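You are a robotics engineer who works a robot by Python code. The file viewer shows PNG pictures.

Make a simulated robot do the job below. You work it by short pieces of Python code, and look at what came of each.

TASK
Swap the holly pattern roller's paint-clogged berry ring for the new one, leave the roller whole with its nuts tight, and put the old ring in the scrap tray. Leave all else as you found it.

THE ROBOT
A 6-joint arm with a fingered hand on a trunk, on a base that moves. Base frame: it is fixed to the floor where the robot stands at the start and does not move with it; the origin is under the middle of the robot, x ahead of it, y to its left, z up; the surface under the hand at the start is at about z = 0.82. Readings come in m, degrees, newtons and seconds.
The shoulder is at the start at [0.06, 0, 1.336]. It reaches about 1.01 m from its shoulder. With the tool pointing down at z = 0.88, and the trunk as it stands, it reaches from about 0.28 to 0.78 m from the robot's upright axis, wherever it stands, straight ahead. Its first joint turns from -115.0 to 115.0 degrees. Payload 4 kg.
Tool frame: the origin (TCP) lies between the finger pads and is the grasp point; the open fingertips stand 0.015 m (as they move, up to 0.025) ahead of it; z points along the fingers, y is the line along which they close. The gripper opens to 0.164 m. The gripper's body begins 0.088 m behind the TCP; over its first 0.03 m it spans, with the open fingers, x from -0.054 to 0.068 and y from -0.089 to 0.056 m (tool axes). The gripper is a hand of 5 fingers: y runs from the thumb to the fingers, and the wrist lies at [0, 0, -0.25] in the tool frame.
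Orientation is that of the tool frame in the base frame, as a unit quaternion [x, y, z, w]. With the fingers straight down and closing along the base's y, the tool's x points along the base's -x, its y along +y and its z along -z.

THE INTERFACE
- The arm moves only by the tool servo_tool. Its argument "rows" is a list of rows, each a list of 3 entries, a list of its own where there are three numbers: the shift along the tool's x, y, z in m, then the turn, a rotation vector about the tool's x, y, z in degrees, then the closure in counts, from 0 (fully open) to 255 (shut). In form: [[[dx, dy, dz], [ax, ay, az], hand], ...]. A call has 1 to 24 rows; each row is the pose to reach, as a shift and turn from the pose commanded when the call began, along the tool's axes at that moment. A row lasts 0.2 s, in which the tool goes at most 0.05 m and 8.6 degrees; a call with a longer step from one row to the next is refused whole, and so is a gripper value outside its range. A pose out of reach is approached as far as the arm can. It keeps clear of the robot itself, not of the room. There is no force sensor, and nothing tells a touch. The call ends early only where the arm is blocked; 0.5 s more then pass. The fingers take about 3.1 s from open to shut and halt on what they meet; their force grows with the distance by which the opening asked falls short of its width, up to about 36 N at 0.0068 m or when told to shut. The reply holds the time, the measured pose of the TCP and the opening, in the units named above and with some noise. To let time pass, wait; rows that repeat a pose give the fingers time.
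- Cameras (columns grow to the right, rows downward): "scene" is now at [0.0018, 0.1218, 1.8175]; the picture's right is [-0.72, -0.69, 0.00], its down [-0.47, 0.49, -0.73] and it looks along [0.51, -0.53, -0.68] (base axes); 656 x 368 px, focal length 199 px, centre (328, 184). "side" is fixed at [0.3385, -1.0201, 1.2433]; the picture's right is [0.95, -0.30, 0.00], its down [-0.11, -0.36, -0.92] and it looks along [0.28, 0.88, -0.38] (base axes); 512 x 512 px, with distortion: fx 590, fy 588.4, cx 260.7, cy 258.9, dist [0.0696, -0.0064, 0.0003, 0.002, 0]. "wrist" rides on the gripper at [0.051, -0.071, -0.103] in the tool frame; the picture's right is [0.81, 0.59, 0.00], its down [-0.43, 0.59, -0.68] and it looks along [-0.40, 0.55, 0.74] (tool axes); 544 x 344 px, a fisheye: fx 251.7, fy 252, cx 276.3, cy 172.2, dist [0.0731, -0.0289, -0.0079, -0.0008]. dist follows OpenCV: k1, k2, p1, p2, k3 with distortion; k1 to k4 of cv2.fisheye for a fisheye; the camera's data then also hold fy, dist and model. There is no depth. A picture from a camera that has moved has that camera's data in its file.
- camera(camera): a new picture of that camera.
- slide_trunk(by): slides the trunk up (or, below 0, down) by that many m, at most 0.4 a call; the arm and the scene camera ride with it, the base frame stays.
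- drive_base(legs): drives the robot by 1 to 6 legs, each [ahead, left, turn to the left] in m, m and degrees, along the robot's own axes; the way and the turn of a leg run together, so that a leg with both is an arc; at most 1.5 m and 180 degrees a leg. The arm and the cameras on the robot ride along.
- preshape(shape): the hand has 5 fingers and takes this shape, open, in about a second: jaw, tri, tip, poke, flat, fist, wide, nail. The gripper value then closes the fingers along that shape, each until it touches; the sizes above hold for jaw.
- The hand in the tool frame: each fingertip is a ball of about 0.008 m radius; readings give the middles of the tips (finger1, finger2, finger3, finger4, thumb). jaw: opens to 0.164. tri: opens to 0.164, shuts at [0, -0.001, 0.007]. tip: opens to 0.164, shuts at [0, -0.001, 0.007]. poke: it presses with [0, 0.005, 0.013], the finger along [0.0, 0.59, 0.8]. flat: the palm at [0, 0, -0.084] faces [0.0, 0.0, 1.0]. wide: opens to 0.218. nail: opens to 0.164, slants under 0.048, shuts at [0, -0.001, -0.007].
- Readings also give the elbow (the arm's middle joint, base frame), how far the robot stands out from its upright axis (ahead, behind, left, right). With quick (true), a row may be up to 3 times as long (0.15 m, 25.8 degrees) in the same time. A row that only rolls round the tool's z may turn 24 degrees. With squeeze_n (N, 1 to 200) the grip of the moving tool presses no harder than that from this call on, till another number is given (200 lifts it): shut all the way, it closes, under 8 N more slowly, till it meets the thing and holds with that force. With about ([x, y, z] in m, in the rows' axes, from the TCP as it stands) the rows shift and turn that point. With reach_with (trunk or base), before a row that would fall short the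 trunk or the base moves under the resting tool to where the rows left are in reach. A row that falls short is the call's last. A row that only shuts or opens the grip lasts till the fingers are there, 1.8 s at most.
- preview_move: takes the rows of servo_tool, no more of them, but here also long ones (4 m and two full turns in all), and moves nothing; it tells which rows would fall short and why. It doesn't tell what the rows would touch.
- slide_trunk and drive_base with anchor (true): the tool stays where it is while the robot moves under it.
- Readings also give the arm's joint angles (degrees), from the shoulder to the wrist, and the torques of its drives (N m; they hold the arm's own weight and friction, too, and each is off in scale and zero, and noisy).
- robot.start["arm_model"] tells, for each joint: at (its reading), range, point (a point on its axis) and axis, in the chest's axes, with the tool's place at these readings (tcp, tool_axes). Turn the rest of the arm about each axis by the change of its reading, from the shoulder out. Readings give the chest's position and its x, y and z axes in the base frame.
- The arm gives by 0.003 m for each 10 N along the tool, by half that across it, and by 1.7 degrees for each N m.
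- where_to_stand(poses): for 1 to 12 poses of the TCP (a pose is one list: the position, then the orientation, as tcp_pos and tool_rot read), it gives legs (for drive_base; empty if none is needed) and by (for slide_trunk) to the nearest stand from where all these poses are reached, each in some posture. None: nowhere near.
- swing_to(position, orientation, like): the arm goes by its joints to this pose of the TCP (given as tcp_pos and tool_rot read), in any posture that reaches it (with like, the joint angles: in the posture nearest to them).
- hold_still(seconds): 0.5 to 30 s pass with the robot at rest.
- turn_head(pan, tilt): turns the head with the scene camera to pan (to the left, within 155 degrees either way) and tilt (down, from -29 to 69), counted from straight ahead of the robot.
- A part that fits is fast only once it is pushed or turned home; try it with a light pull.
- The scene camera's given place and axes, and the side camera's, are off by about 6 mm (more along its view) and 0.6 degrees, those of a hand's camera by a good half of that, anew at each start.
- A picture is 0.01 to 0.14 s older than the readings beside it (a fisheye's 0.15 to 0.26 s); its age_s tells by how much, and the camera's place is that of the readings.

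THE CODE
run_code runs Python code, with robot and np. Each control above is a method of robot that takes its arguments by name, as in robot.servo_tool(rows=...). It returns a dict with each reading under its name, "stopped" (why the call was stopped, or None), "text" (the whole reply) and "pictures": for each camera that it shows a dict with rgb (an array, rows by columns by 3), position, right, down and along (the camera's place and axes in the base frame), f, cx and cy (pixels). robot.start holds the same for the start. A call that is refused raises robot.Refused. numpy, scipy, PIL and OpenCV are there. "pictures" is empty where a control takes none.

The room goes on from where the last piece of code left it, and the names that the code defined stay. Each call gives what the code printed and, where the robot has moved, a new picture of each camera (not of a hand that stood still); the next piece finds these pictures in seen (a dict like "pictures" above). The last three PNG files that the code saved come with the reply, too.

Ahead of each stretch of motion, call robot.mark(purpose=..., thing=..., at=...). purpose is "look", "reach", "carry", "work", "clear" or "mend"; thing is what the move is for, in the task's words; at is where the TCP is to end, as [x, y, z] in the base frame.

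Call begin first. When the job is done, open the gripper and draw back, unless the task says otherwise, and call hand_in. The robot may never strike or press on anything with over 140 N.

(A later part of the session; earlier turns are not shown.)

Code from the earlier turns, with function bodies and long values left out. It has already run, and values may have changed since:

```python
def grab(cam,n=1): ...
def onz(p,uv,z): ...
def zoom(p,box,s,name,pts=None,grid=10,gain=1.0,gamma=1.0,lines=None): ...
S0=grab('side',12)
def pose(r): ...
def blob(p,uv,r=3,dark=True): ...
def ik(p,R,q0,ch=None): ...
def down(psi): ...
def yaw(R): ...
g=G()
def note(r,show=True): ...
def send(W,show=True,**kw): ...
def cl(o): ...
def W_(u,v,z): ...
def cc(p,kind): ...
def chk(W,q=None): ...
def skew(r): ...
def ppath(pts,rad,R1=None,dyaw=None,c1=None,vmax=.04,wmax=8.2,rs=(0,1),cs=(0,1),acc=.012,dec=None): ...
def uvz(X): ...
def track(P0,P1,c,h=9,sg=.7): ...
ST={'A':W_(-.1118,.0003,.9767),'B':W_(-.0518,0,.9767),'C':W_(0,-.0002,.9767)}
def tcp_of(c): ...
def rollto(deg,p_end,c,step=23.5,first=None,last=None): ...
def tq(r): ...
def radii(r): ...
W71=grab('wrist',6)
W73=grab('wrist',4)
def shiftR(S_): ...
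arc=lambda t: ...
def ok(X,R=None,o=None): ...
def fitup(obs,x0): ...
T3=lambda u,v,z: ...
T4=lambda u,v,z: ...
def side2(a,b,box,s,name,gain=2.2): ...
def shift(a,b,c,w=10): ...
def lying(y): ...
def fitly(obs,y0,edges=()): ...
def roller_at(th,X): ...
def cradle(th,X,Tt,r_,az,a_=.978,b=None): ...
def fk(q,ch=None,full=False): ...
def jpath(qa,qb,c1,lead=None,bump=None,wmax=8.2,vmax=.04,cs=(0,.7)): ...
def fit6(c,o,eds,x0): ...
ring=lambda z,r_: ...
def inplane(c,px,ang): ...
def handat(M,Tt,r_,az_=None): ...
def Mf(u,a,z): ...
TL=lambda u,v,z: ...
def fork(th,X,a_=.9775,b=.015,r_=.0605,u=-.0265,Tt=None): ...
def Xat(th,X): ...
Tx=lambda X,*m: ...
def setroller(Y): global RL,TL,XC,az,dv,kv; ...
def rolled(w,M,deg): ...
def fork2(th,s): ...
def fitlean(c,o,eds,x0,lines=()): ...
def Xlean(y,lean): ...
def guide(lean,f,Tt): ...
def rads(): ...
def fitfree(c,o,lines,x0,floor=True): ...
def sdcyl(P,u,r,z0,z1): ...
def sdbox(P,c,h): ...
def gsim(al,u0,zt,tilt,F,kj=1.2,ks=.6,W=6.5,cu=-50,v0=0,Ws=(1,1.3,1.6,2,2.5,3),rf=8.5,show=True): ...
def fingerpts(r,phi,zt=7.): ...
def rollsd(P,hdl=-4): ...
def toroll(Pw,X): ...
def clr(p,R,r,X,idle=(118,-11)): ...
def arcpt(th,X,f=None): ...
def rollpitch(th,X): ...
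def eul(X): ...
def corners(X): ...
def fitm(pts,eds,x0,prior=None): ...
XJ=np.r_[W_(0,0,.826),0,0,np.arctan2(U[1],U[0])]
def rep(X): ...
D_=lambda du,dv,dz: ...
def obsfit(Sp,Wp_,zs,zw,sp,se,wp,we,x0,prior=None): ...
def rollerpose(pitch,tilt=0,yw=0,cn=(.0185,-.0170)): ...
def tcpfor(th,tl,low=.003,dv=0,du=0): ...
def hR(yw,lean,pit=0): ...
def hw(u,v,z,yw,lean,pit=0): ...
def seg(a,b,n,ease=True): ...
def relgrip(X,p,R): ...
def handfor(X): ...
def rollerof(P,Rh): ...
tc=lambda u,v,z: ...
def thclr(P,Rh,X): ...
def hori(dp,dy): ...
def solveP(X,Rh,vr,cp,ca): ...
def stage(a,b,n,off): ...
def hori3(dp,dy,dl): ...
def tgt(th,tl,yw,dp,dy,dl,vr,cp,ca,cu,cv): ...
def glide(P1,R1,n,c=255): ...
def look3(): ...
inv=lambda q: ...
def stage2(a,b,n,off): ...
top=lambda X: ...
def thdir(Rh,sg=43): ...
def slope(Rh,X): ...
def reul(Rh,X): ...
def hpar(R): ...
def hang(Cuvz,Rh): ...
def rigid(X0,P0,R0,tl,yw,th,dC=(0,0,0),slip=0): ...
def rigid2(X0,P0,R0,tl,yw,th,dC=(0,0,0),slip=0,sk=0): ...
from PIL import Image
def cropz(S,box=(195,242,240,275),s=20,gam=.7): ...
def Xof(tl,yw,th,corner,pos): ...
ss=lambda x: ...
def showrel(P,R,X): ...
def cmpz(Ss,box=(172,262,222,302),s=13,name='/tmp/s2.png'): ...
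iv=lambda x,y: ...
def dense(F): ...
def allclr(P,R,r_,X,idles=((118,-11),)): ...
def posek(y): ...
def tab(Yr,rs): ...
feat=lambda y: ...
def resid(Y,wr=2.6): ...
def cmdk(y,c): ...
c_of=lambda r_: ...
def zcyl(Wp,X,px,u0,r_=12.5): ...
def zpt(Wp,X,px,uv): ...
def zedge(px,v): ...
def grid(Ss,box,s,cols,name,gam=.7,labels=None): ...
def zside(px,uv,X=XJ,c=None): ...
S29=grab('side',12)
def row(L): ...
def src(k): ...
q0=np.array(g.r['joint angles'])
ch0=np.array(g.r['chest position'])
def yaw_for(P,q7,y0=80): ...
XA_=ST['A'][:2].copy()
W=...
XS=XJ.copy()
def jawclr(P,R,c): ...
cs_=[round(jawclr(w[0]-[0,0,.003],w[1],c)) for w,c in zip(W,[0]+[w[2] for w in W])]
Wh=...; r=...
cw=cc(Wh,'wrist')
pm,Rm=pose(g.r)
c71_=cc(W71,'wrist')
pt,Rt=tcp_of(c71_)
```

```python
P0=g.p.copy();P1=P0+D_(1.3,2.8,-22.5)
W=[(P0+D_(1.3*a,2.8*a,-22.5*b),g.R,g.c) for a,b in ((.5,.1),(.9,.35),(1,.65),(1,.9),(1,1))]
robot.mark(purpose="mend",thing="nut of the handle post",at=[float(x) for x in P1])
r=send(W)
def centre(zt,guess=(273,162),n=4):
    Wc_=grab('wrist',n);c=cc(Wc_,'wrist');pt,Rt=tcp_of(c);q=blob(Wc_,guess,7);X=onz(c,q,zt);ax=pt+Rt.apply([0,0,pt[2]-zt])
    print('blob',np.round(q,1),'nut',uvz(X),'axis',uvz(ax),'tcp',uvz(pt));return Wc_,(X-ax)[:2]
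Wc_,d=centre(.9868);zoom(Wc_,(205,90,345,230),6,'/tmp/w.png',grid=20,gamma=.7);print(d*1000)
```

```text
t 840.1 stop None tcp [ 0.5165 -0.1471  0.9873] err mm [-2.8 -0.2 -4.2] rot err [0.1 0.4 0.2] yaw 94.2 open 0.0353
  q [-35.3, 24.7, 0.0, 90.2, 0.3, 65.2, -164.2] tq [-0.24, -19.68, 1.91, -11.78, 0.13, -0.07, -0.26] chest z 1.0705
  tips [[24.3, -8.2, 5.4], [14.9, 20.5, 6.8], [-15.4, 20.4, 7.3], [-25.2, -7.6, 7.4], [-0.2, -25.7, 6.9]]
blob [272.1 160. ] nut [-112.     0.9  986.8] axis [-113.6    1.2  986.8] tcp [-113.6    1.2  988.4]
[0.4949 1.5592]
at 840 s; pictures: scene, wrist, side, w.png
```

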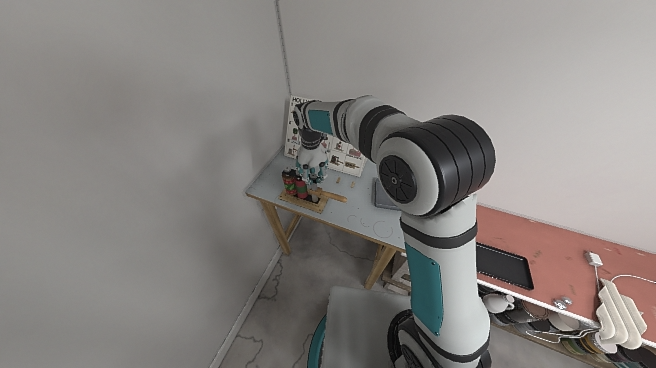

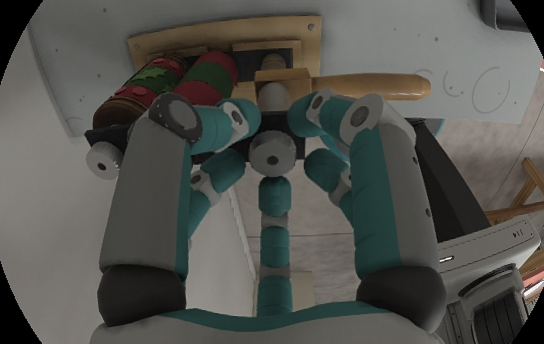

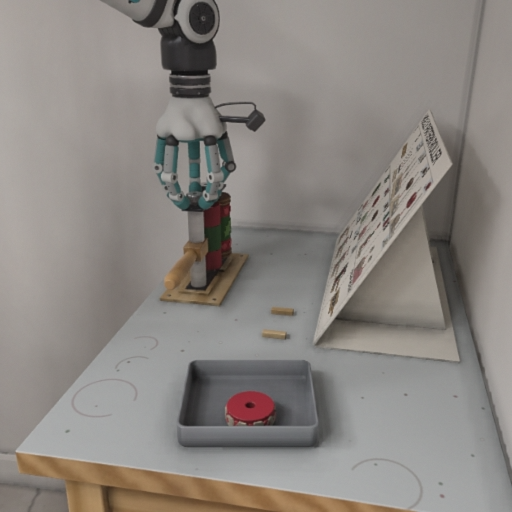

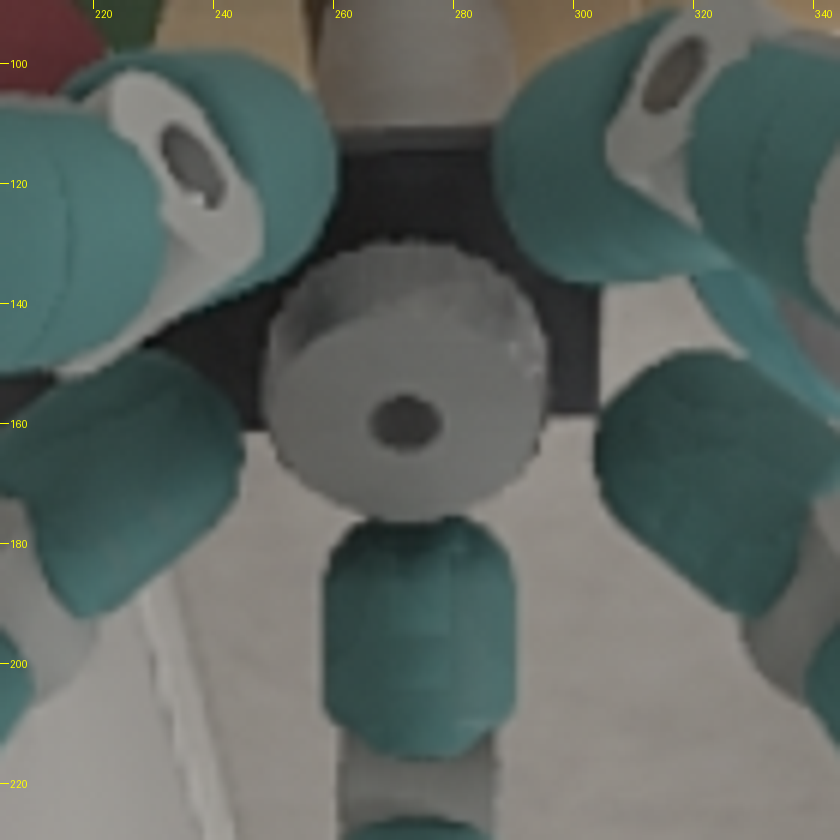

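```python
robot.mark(purpose="work",thing="nut of the handle post",at=[float(x) for x in g.p])
Pg=g.p+D_(.9,-.2,-.6)
def stat(r,zt=None):
    sA=shiftR(grab('side',3));print('yaw %.0f q7 %.0f T %.2f'%(yaw(g.R),r['joint angles'][6],tq(r)+.34),radii(r),skew(r),r['opening'],uvz(pose(r)[0]),r['joint torques'][1],'side',sA);return sA
r=send([(Pg,g.R,g.c),(Pg,g.R,255)],squeeze_n=8,show=False);stat(r)
r=send(rollto(-45,Pg-[0,0,.0001],255,step=15),squeeze_n=8,show=False);sA=stat(r)
if abs(tq(r)+.34)<.12 and np.abs(skew(r)).max()<8 and abs(sA[0])<2:
    r=send(rollto(-283,Pg-[0,0,.0009],255,last=3),squeeze_n=8,show=False);stat(r)
Wc_,d=centre(.9859);zoom(Wc_,(205,90,345,230),6,'/tmp/w.png',grid=20,gamma=.7)
Sx=grab('side',6);grid([S29,Sx],(165,170,235,225),10,2,'/tmp/s.png')
```

```text
yaw 94 q7 -164 T -0.08 [18.3 18.8 18.4 19.4 18.2] [-0.  1. -0.  1.  2.] 0.0205 [-110.9    1.7  988. ] -18.86 side [1.  0.1]
yaw 49 q7 -119 T -0.08 [18.1 18.1 18.1 17.2 17.8] [ 1. -1. -2. -2.  0.] 0.0204 [-110.3    0.8  987.4] -19.11 side [ 1.  -0.4]
yaw 126 q7 164 T 0.02 [18.  18.4 17.6 17.7 17.8] [1. 3. 3. 1. 0.] 0.0203 [-109.3    0.4  986. ] -18.42 side [ 1.1 -0.3]
blob [273.  161.9] nut [-111.6    1.3  985.9] axis [-112.4    2.1  985.9] tcp [-112.4    2.1  985.8]
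at 846 s; pictures: scene, wrist, side, w.png, s.png
```

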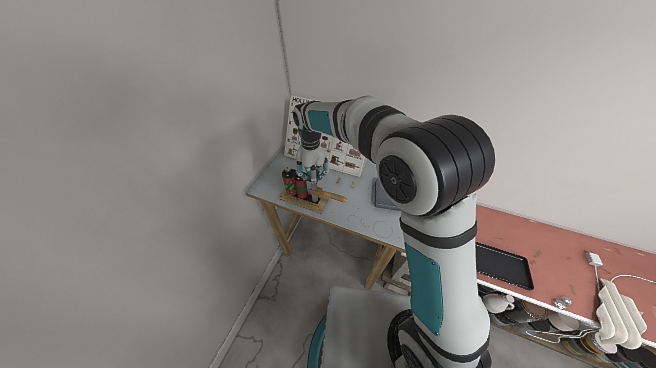

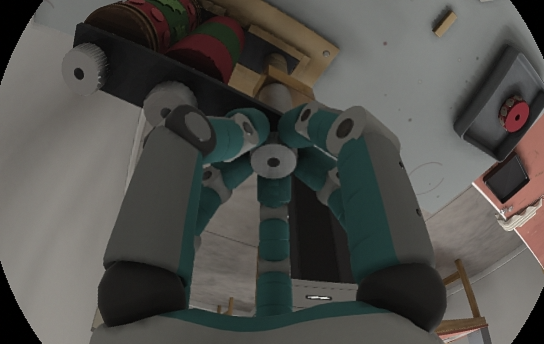

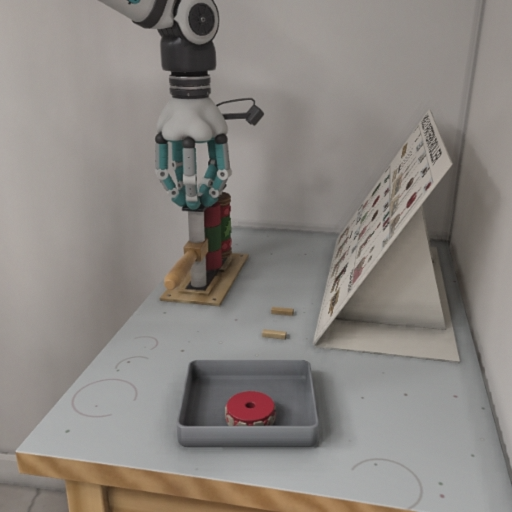

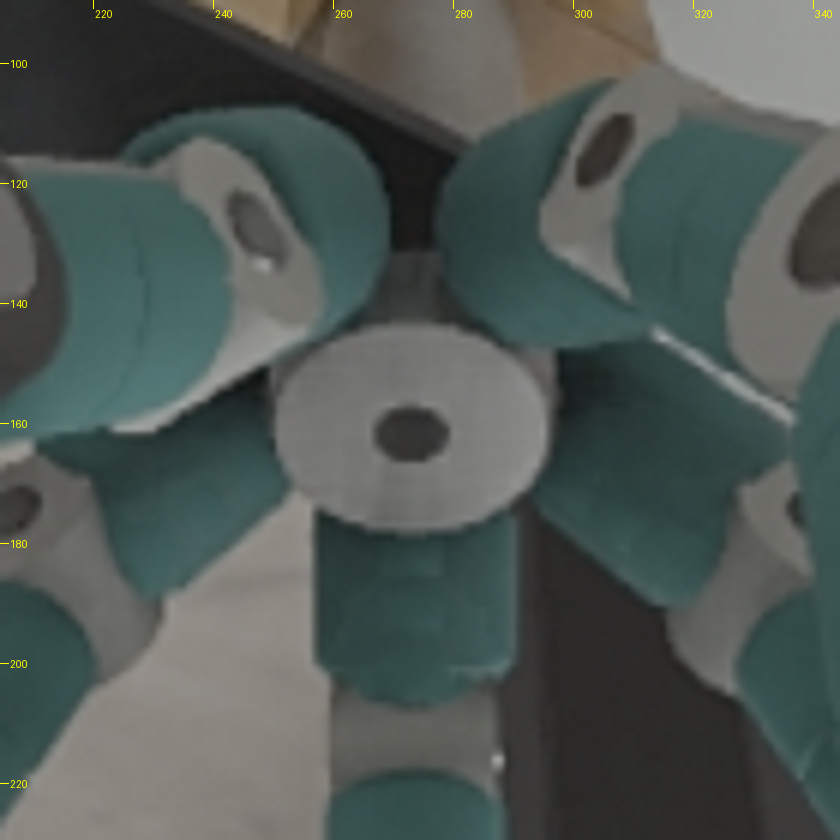

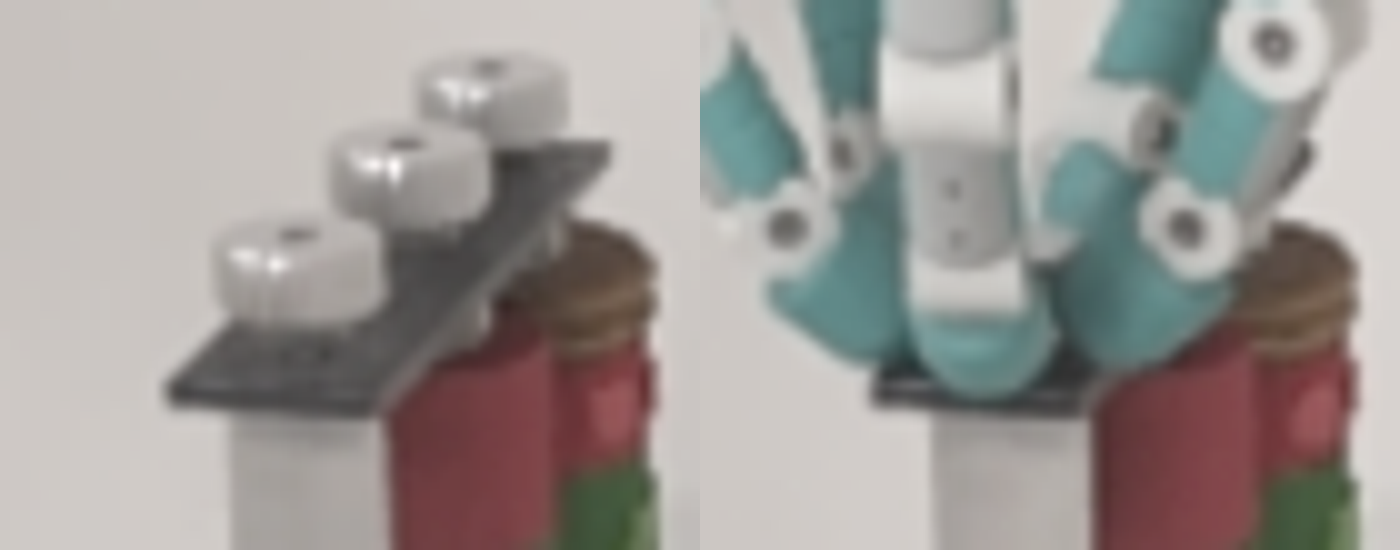

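```python
print('side ref',shiftR(S29))
xy=(g.p+D_(-.5,-.5,0))[:2];z0=g.p[2]+.0003
send([(g.p,g.R,cl(.034))]+rollto(328,np.r_[xy,z0],cl(.034)),show=False);stat(g.r)
Sx=grab('side',6);Wc_,d=centre(.9859)
r=send([(g.p,g.R,255)]+rollto(-328,np.r_[xy,z0-.0008],255,last=3),squeeze_n=8,show=False);stat(r)
Wc2,d=centre(.985)
grid([S29,Sx],(165,170,235,225),10,2,'/tmp/s.png')
```

```text
side ref [ 1.  -0.1]
yaw 94 q7 -164 T 0.06 [25.2 25.  25.3 25.  24.5] [-1. -2. -1.  2. -1.] 0.0334 [-109.6    0.2  986.1] -19.9 side [1.  0.6]
blob [272.4 161.6] nut [-111.8    0.1  985.9] axis [-113.2    0.7  985.9] tcp [-113.2    0.7  986.4]
yaw 126 q7 164 T 0.06 [17.4 18.2 18.5 18.4 18.6] [ 2. -2. -2. -2. -1.] 0.0197 [-111.8    1.   984.4] -20.44 side [ 0.8 -0.1]
blob [273.7 162.2] nut [-112.1    2.2  985. ] axis [-112.4    3.   985. ] tcp [-112.4    3.   984.9]
at 855 s; pictures: scene, wrist, side, s.png
```

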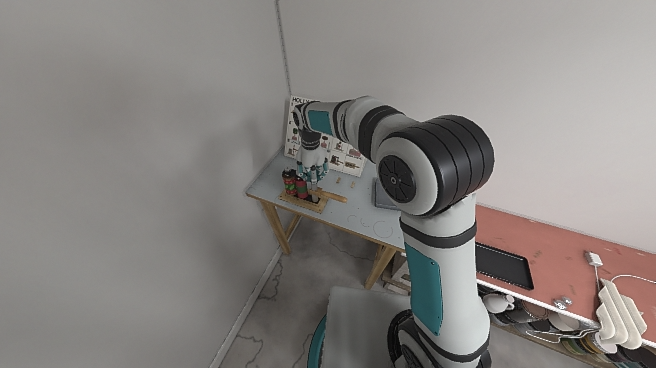

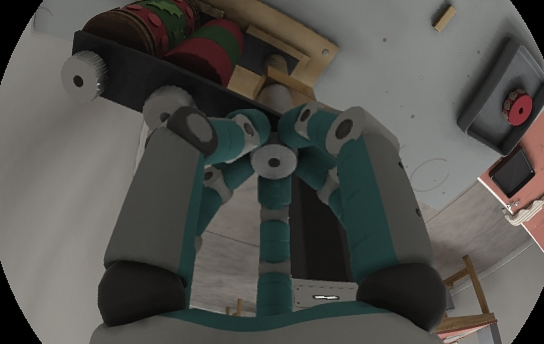

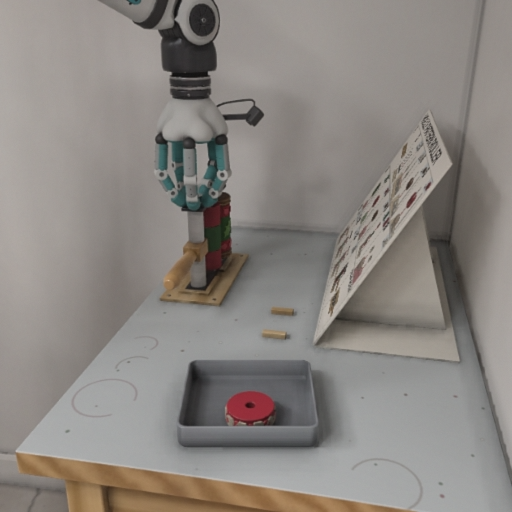

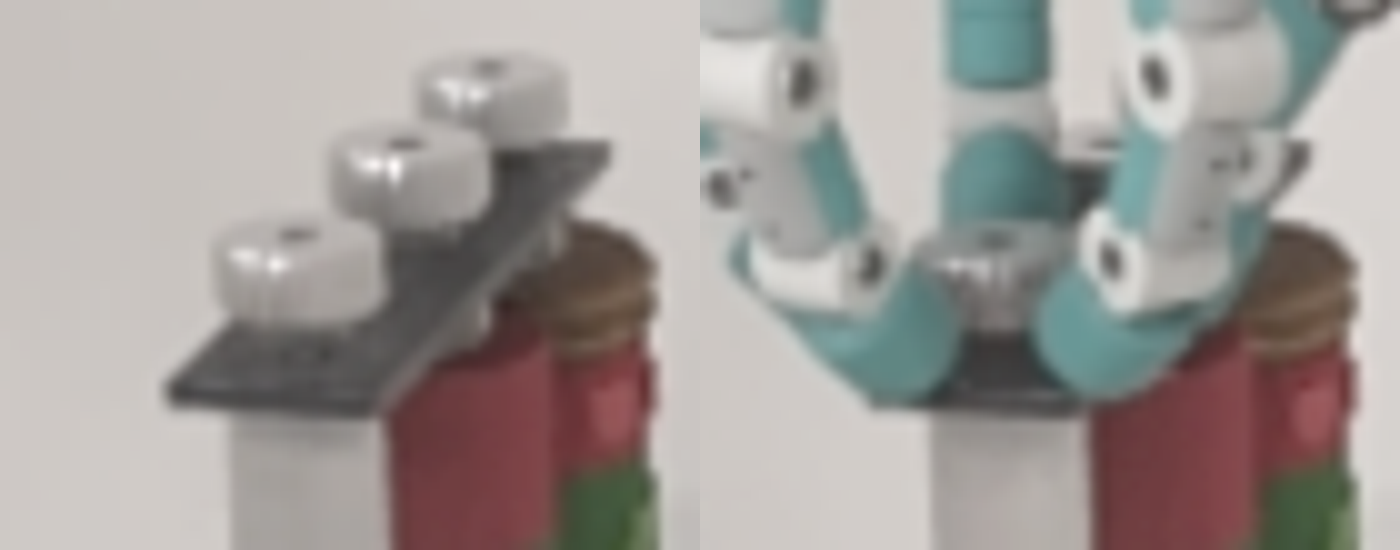

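```python
z0=g.p[2]+.0009;xy=(g.p+D_(0,-.4,0))[:2]
send([(g.p,g.R,cl(.034))]+rollto(328,np.r_[xy,z0],cl(.034)),show=False);stat(g.r)
Sy=grab('side',12);Wc_,d=centre(.985)
grid([S0,Sx,Sy],(180,185,210,215),15,3,'/tmp/s.png')
for S_ in (S0,S29,Sx,Sy):
    G_=S_['avg'].mean(2);print(np.round(G_[190:207,193:196].mean(1)).astype(int).tolist())
```

```text
yaw 94 q7 -164 T -0.01 [24.7 26.  24.8 25.7 25.4] [-1.  1.  1.  0.  0.] 0.0345 [-111.2   -0.6  987.2] -18.2 side [0.8 1.3]
blob [274.  157.9] nut [-112.6    0.4  985. ] axis [-113.1    0.6  985. ] tcp [-113.1    0.6  988.1]
[150, 150, 146, 128, 92, 81, 124, 137, 131, 114, 108, 104, 105, 100, 53, 43, 41]
[139, 129, 111, 80, 105, 125, 131, 109, 101, 97, 94, 91, 70, 50, 42, 40, 39]
[63, 63, 78, 64, 60, 86, 105, 98, 79, 68, 63, 64, 62, 36, 25, 25, 26]
[58, 52, 57, 70, 53, 69, 83, 99, 82, 71, 70, 70, 71, 63, 33, 28, 27]
at 860 s; pictures: scene, wrist, side, s.png
```

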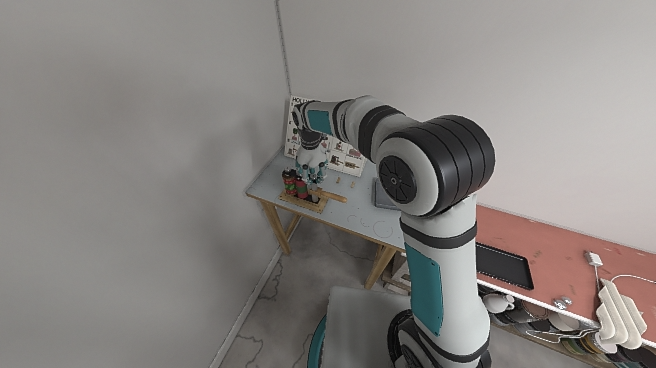

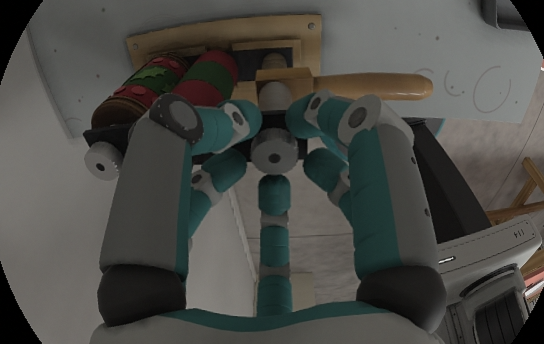

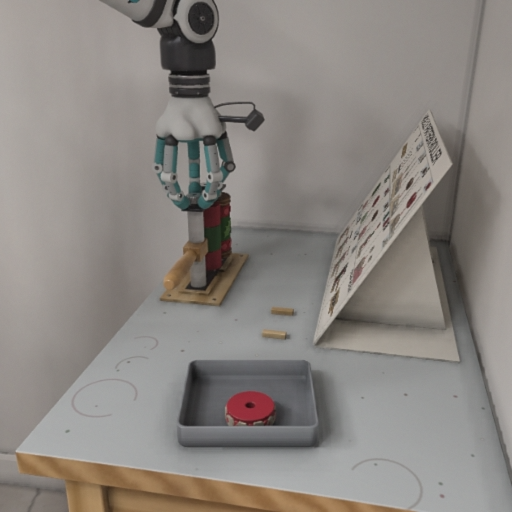

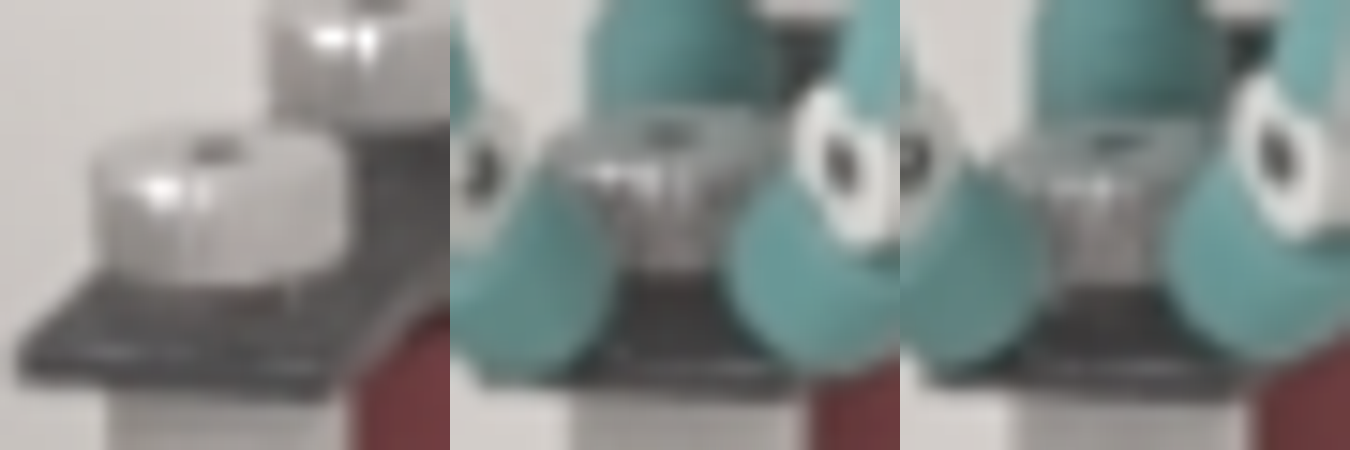

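```python
def Tavg(r,n=0): return tq(r)+.34
def rundown(first,ref,sq=10,q7max=150):
    r=send([(g.p,g.R,255)]+(rollto(-first,g.p-[0,0,.0002],255,last=4) if first else []),squeeze_n=sq,show=False)
    while True:
        sA=stat(r);T=Tavg(r)
        if T>.11 or skew(r)[:4].mean()<-3.5 or np.abs(skew(r)).max()>12 or abs(sA[0]-ref)>2 or r['stopped'] or r['joint angles'][6]>q7max-22: return r
        r=send(rollto(-22,g.p,255,step=22),squeeze_n=sq,show=False)
send([(g.p+[0,0,-.0015],g.R,g.c)],show=False)
r=rundown(70,1.0)
Wc_,d=centre(.9843)
```

```text
yaw 24 q7 -94 T 0.00 [18.6 18.6 16.9 18.3 18.3] [-1. -1.  0. -2.  0.] 0.0227 [-110.9   -0.7  984.8] -19.66 side [0.6 0.7]
yaw 2 q7 -72 T -0.02 [18.6 18.1 17.2 18.  18.3] [-1.  2.  0.  1.  0.] 0.0226 [-111.    -0.4  984.9] -19.44 side [0.6 1.2]
yaw -20 q7 -50 T -0.04 [18.6 18.1 17.2 18.  18.3] [-1.  2.  0.  1.  0.] 0.0226 [-111.1   -0.5  984.7] -18.99 side [ 0.3 -0.1]
yaw -42 q7 -28 T -0.04 [18.6 18.1 17.2 18.  18.3] [-1. -1.  0.  1.  0.] 0.0225 [-111.4   -1.   984.7] -18.83 side [ 0.  -0.2]
yaw -64 q7 -6 T 0.03 [18.6 18.1 17.2 18.  18.3] [-1. -1.  0.  1.  0.] 0.0225 [-111.5   -0.4  984.7] -19.32 side [0.3 1. ]
yaw -86 q7 16 T 0.02 [18.6 18.1 17.2 18.  18.3] [-1. -1.  0.  1.  0.] 0.0225 [-111.6    0.3  984.9] -18.85 side [ 0.2 -0.1]
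yaw -108 q7 38 T -0.08 [18.6 18.  17.  18.  18.7] [-1.  2.  3.  1. -0.] 0.0228 [-111.4    0.2  984.8] -19.96 side [ 0.2 -0.1]
yaw -130 q7 60 T -0.03 [18.6 18.7 18.  18.  17.9] [-1. -1. -0.  1.  3.] 0.0229 [-111.8    0.4  984.9] -20.53 side [0.6 1.3]
yaw -152 q7 82 T 0.05 [18.6 17.9 16.4 17.5 17.9] [-1. -3. -2. -1.  3.] 0.0229 [-111.8    0.4  985. ] -21.0 side [0.8 1.2]
yaw -174 q7 104 T 0.07 [17.5 17.6 16.3 16.4 17.3] [-2. -6.  2. -1. -2.] 0.0229 [-111.2   -0.1  985.2] -21.16 side [ 0.8 -0.2]
yaw 164 q7 126 T 0.08 [17.7 16.7 15.5 15.8 17. ] [ -6. -11.  -9.  -7.   0.] 0.0209 [-111.2   -0.1  985.5] -19.9 side [ 1.1 -0.2]
blob [275.  161.2] nut [-110.9    1.2  984.3] axis [-111.1    1.1  984.3] tcp [-111.1    1.1  984.2]
at 869 s; pictures: scene, wrist, side
```

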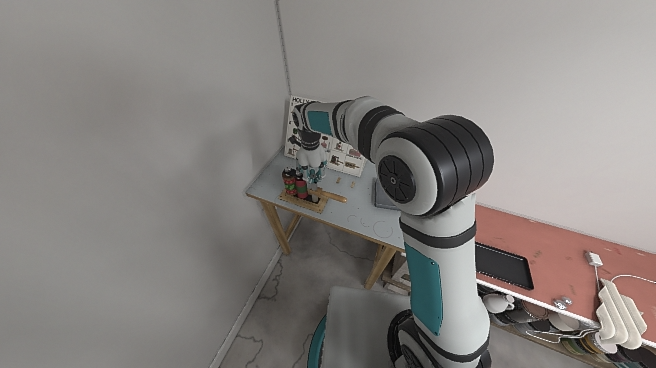

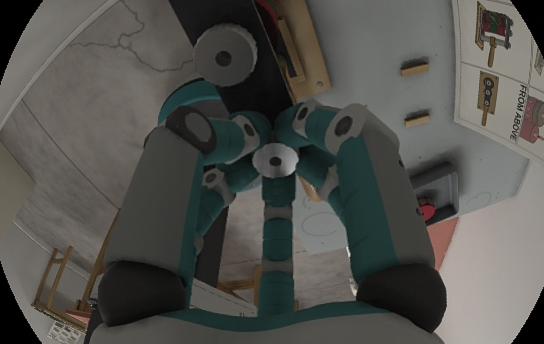

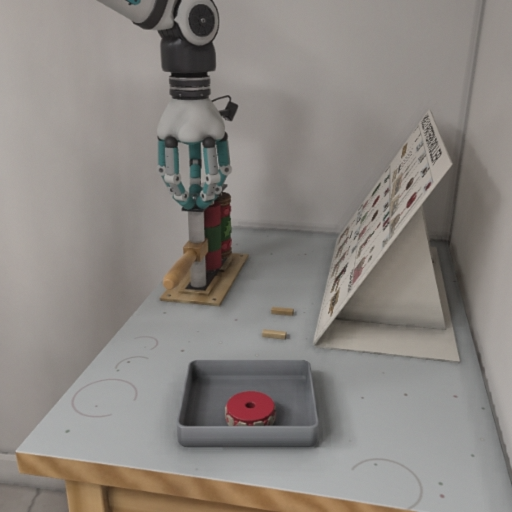

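```python
def snug2(ref,sq=26,op=.016,target=.36,maxdeg=72,step=6):
    c=cl(op);r=send([(g.p,g.R,c),(g.p,g.R,c)],squeeze_n=sq,show=False);stat(r);Ts=[];tot=0;why='max'
    while tot<maxdeg:
        if np.abs(skew(r)).max()>15 or radii(r).min()<13.3: why='slip';break
        r=send(rollto(-step,g.p,c,step=step),squeeze_n=sq,show=False);tot+=step;Ts.append(Tavg(r))
        if np.abs(skew(r)).max()>15 or radii(r).min()<13.3 or r['stopped']: why='slip';break
        sA=stat(r)
        if abs(sA[0]-ref)>2: why='tilt';break
        if len(Ts)>1 and (np.mean(Ts[-2:])>=target or Ts[-1]>target+.12): why='done';break
    last=(np.round(Ts,2).tolist(),radii(r),skew(r))
    r=send([(g.p,g.R,cl(.035)),(g.p,g.R,cl(.035))],squeeze_n=8,show=False);print(why,tot,last);stat(r);return why
send([(g.p,g.R,cl(.033))]+rollto(75,g.p+[0,0,-.0003],cl(.033)),squeeze_n=8,show=False);stat(g.r)
Wc_,d=centre(.9843)
if np.linalg.norm(d)<.002: snug2(1.0)
Sy=grab('side',8);grid([S0,Sy],(150,160,250,305),6,2,'/tmp/s.png')
```

```text
yaw -121 q7 51 T 0.11 [23.8 24.1 24.3 23.7 24.5] [ 0. -2. -1. -3.  1.] 0.0333 [-112.2    0.   985.7] -18.39 side [0.8 2.4]
blob [273.6 160.5] nut [-112.3    1.6  984.3] axis [-111.1    1.3  984.3] tcp [-111.1    1.3  986.1]
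yaw -121 q7 51 T -0.04 [16.7 16.3 17.3 18.2 16.9] [-4.  6. -2. -3. -1.] 0.0232 [-110.3    1.4  985.2] -21.05 side [ 0.8 -0. ]
yaw -127 q7 57 T 0.00 [17.5 17.7 16.6 17.3 16.9] [ -7.  -1.  -3. -11.  -1.] 0.0231 [-110.6    1.6  985.2] -20.78 side [ 1.  -0.1]
yaw -133 q7 63 T 0.22 [17.5 17.7 16.6 17.  16.9] [-7. -1. -3.  1. -1.] 0.0231 [-110.7    1.8  985.2] -20.03 side [1.  0.4]
yaw -139 q7 69 T 0.18 [17.5 17.7 16.6 17.  16.9] [-7. -1. -3.  1. -1.] 0.0231 [-110.5    1.6  985.2] -20.1 side [1.  0.6]
yaw -145 q7 74 T 0.23 [17.5 17.7 16.6 17.  16.9] [-7. -1. -3.  1. -1.] 0.0231 [-110.5    1.5  985.2] -19.82 side [1.  0.6]
yaw -151 q7 81 T 0.24 [17.5 17.7 17.  16.9 17.1] [-7. -1. -7. -1. -1.] 0.0232 [-110.1    1.5  985.2] -20.31 side [1.  0.2]
yaw -157 q7 86 T 0.35 [17.5 17.7 17.  16.9 17.1] [-7. -1. -4. -1. -1.] 0.0231 [-110.1    1.3  985.2] -20.08 side [0.9 0.2]
yaw -163 q7 92 T 0.50 [17.5 17.7 17.  16.9 17.1] [-7. -1. -4. -1. -1.] 0.0231 [-110.1    1.5  985.2] -20.32 side [ 1.  -0.3]
done 42 ([0.0, 0.22, 0.18, 0.23, 0.24, 0.35, 0.5], array([17.5, 17.7, 17. , 16.9, 17.1]), array([-7., -1., -4., -1., -1.]))
yaw -163 q7 93 T 0.01 [24.8 25.2 25.  25.3 24.9] [ 1. -1. -1. -1.  1.] 0.0348 [-110.6   -0.2  985.9] -18.93 side [ 0.2 -0.3]
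at 879 s; pictures: scene, wrist, side, s.png
```

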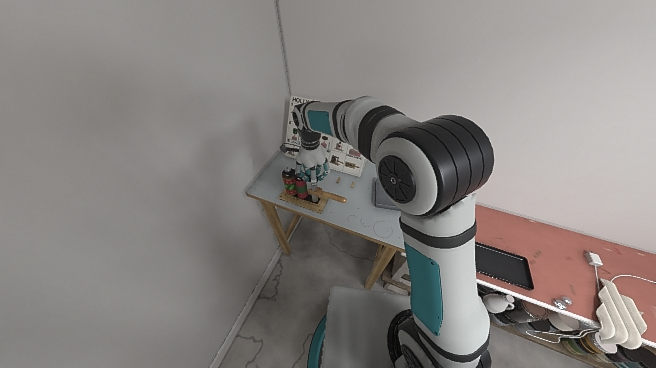

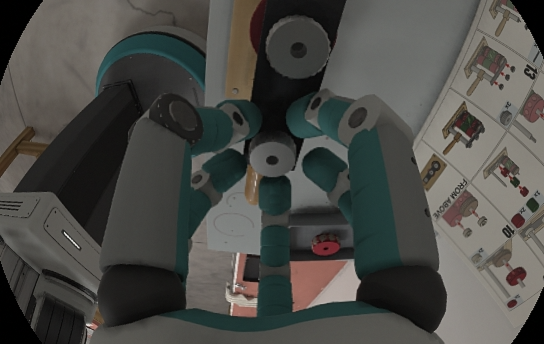

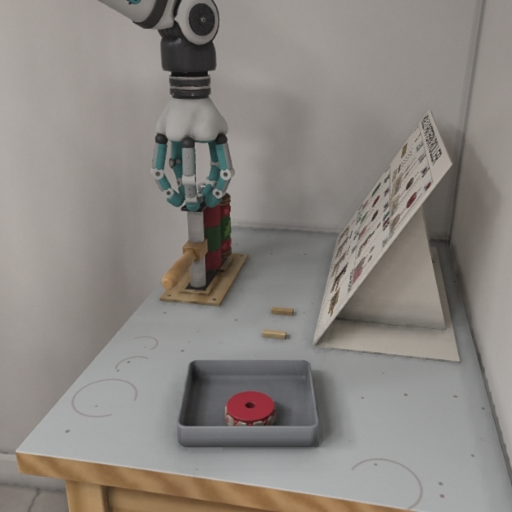

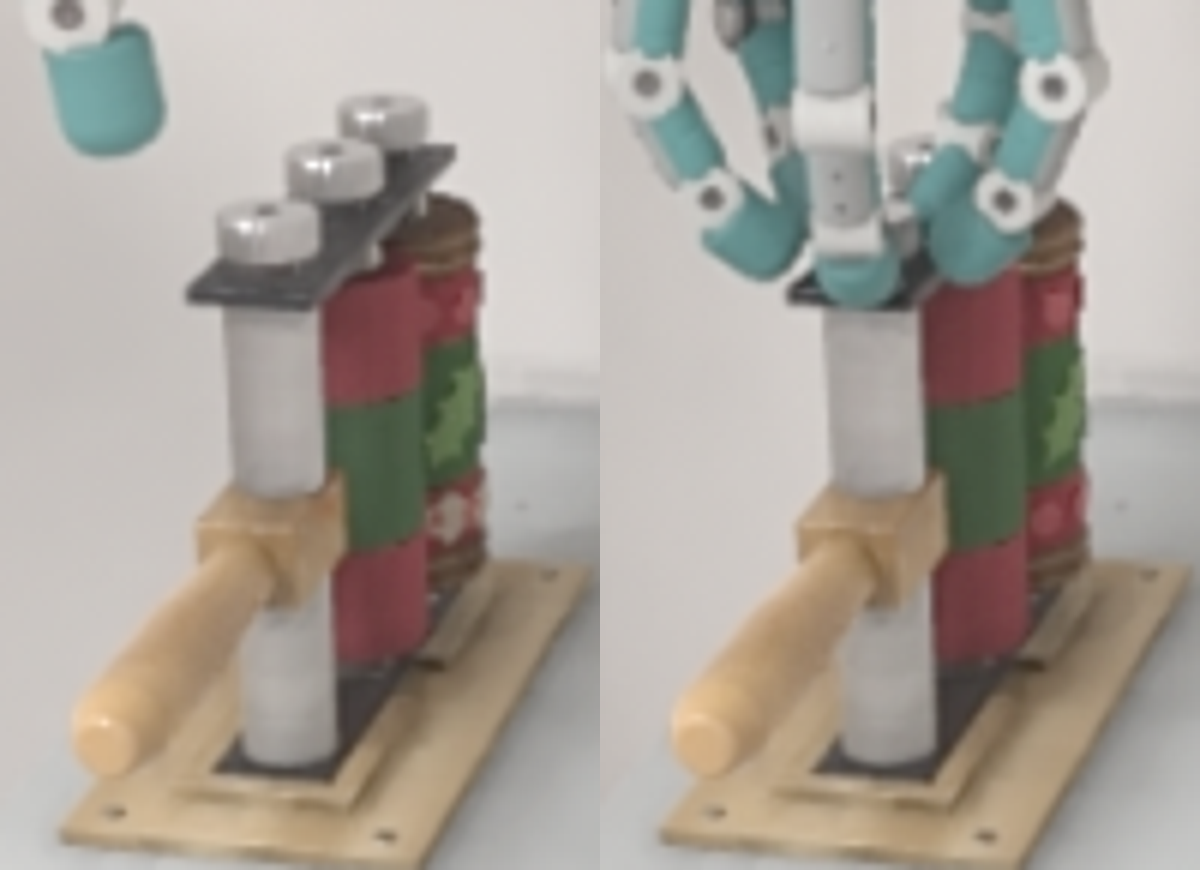

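```python
print(uvz(g.p))
XBc=W_(-.0515,.0018,.9907)
Ws=ppath([np.r_[g.p[:2],1.024],np.r_[XBc[:2],1.024],XBc],[.014,.014],dyaw=100,c1=cl(.032),rs=(.12,.88),cs=(.3,.4),vmax=.02,wmax=8.5,acc=.008,dec=.004)
Ws=[(p_,R_,cl(.035) if i<len(Ws)//2 else cl(.0318)) for i,(p_,R_,c_) in enumerate(Ws)]
chk(Ws)
robot.mark(purpose='reach',thing='nut of the inker rod',at=[float(x) for x in XBc])
r=send(Ws,show=False);stat(r)
Wc_,d=centre(.9859);zoom(Wc_,(205,90,345,230),6,'/tmp/w.png',grid=20,gamma=.7);print(d*1000)
Sy=grab('side',8);grid([S0,Sy],(165,170,235,225),10,2,'/tmp/s.png')
```

```text
[-110.1    2.   988.4]
rows 17 q min [-39.  24.   0.  77.   0.  66.  -3.] max [-35.  32.   0.  90.   0.  73.  93.] end [-39.  32.   0.  78.   0.  69.  -3.]
yaw -63 q7 -4 T -0.01 [22.9 24.8 23.6 23.2 24.4] [ 0.  0. -0.  1. -0.] 0.0301 [-52.    1.3 987.8] -21.25 side [ 0.3 -0.2]
blob [275.8 156.8] nut [-53.1  -2.6 985.9] axis [-52.9  -1.  985.9] tcp [-52.9  -1.  987.8]
[-1.4794  0.6685]
at 882 s; pictures: scene, wrist, side, w.png, s.png
```

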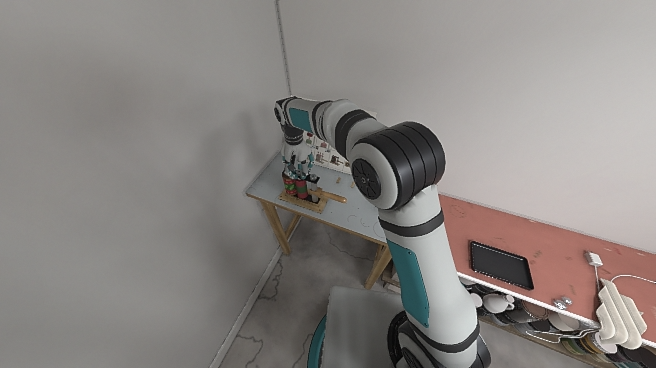

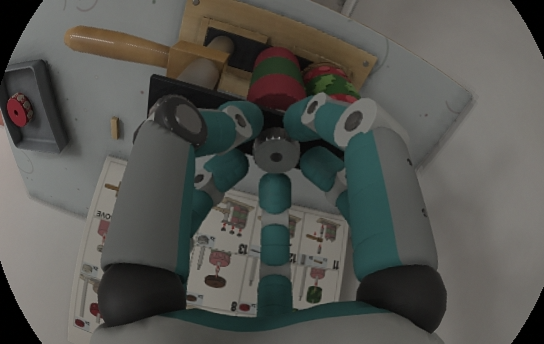

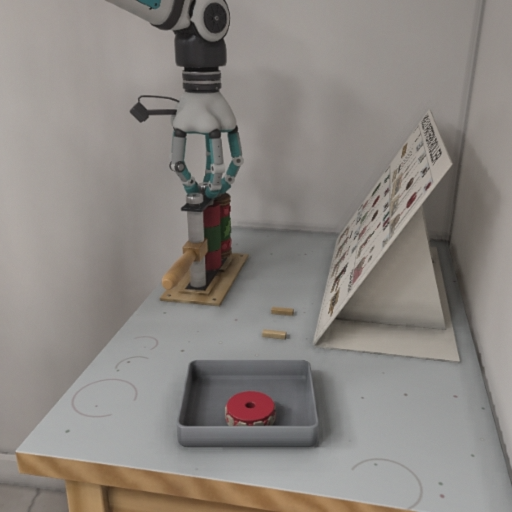

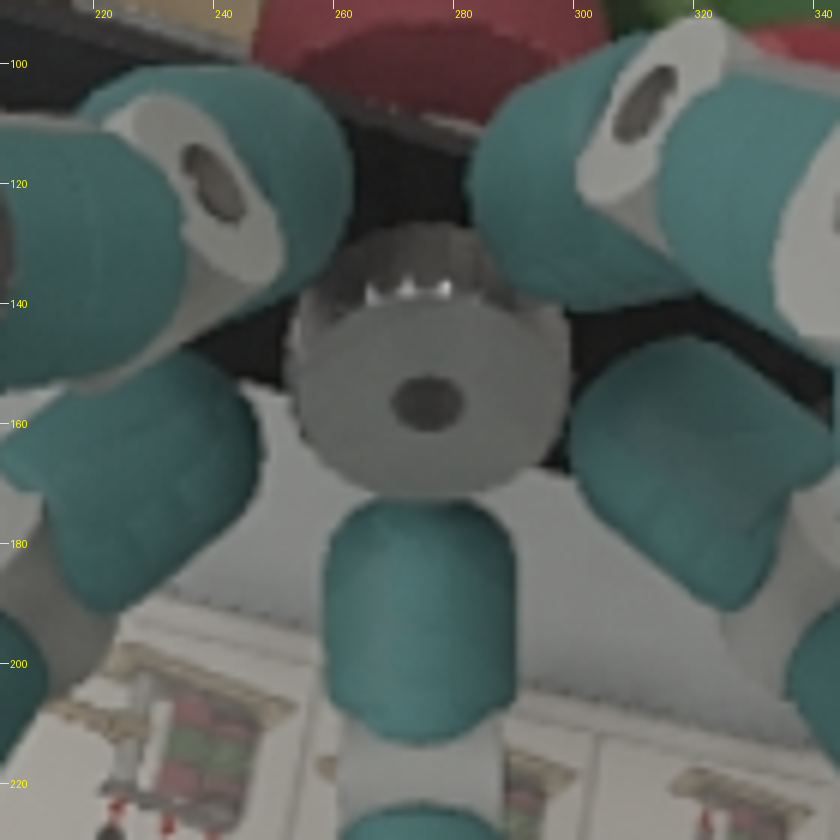

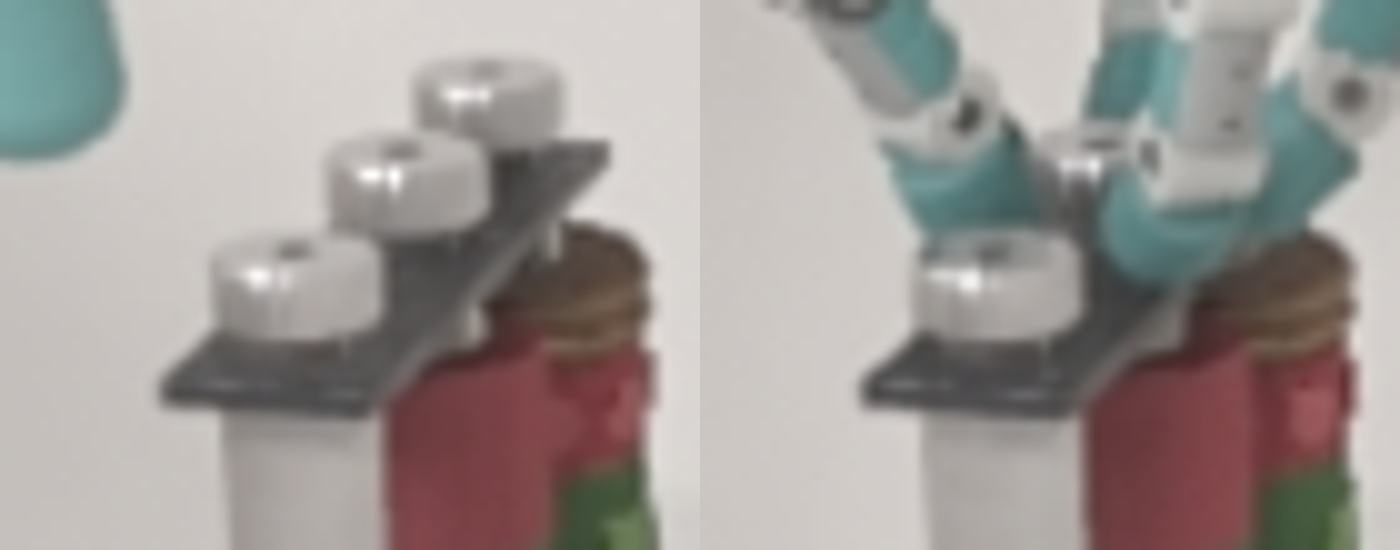

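```python
robot.mark(purpose='work',thing='nut of the inker rod',at=[float(x) for x in g.p])
d1=d.copy()
send(rollto(160,g.p+D_(0,-.4,-1.0),g.c),show=False);stat(g.r)
Wc_,d2=centre(.9859);dm=(d1+d2)/2;print(d1*1000,d2*1000)
if np.linalg.norm(dm)<.0022:
    Pg=g.p+np.r_[dm*.7,-.0004];cg=cl(.016)
    r=send([(Pg,g.R,cg)]+rollto(-328,Pg-[0,0,.0009],cg,last=3),squeeze_n=8,show=False);stat(r)
    Wc_,d=centre(.985)
```

```text
yaw 97 q7 -163 T 0.04 [22.9 24.8 23.6 23.2 24.4] [ 0.  0. -0.  1. -0.] 0.03 [-52.3  -0.6 986.3] -20.75 side [ 0.2 -0.2]
blob [269.8 161.7] nut [-50.9   0.3 985.9] axis [-53.6   0.2 985.9] tcp [-53.6   0.2 985.4]
[-1.4794  0.6685] [1.4731 2.3163]
yaw 129 q7 165 T 0.11 [14.2 14.1 16.1 16.6 15.8] [ 1.  4. -3. -5. -1.] 0.0216 [-51.9  -1.  983.9] -22.49 side [-0.7 -0.1]
blob [271.2 164.2] nut [-51.5  -1.8 985. ] axis [-52.7   0.  985. ] tcp [-52.7   0.  983.7]
at 888 s; pictures: scene, wrist, side
```

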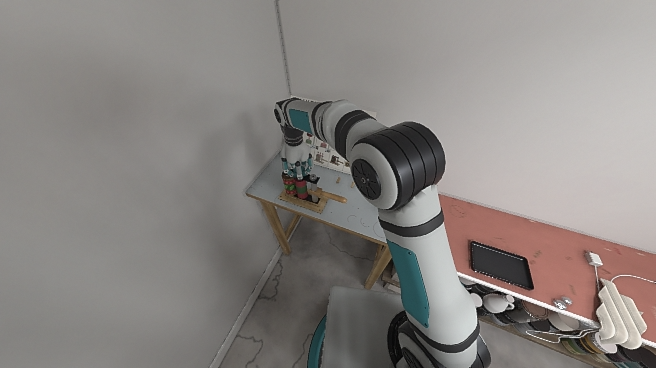

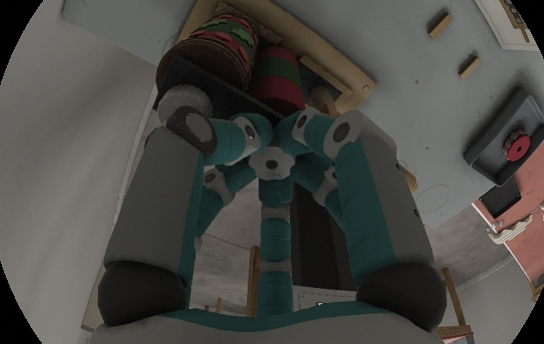

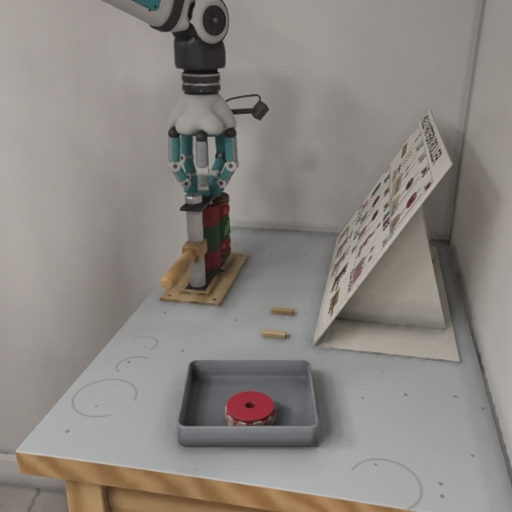

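```python
pn=g.p+D_(.5,1,1.2)
robot.mark(purpose='work',thing='nut of the inker rod',at=[float(x) for x in pn-[0,0,.0033]])
W=[(g.p,g.R,cl(.033))]+rollto(328,pn,cl(.033))
r=send(W,show=False);sA=stat(r)
S=grab('side',8)
for nm,q in (('A',(193.9,199)),('B',(205,188)),('C',(213.5,179.5))):
    t=track(S0,S,q,h=5);print(nm,np.round(t[0]-q,2),t[1])
Wc,off=centre(.9851);print(off)
grid([S0,S],(170,160,250,230),10,2,'a.png')
Image.fromarray(Wc['rgb']).resize((1088,688)).save('b.png')
```

```text
yaw 97 q7 -164 T -0.15 [23.5 24.9 25.1 24.5 23.8] [ 2. -2.  1. -2. -2.] 0.0332 [-50.7   0.  985.9] -20.24 side [-0.6 -0.2]
A [0.65 1.32] 0.46
B [-0.62 -0.59] 0.47
C [ 5.24 10.19] 0.67
blob [274.4 161.5] nut [-52.4  -0.5 985.1] axis [-52.7   0.3 985.1] tcp [-52.7   0.3 986. ]
[-0.0006  0.0007]
at 893 s; pictures: scene, wrist, side, a.png, b.png
```

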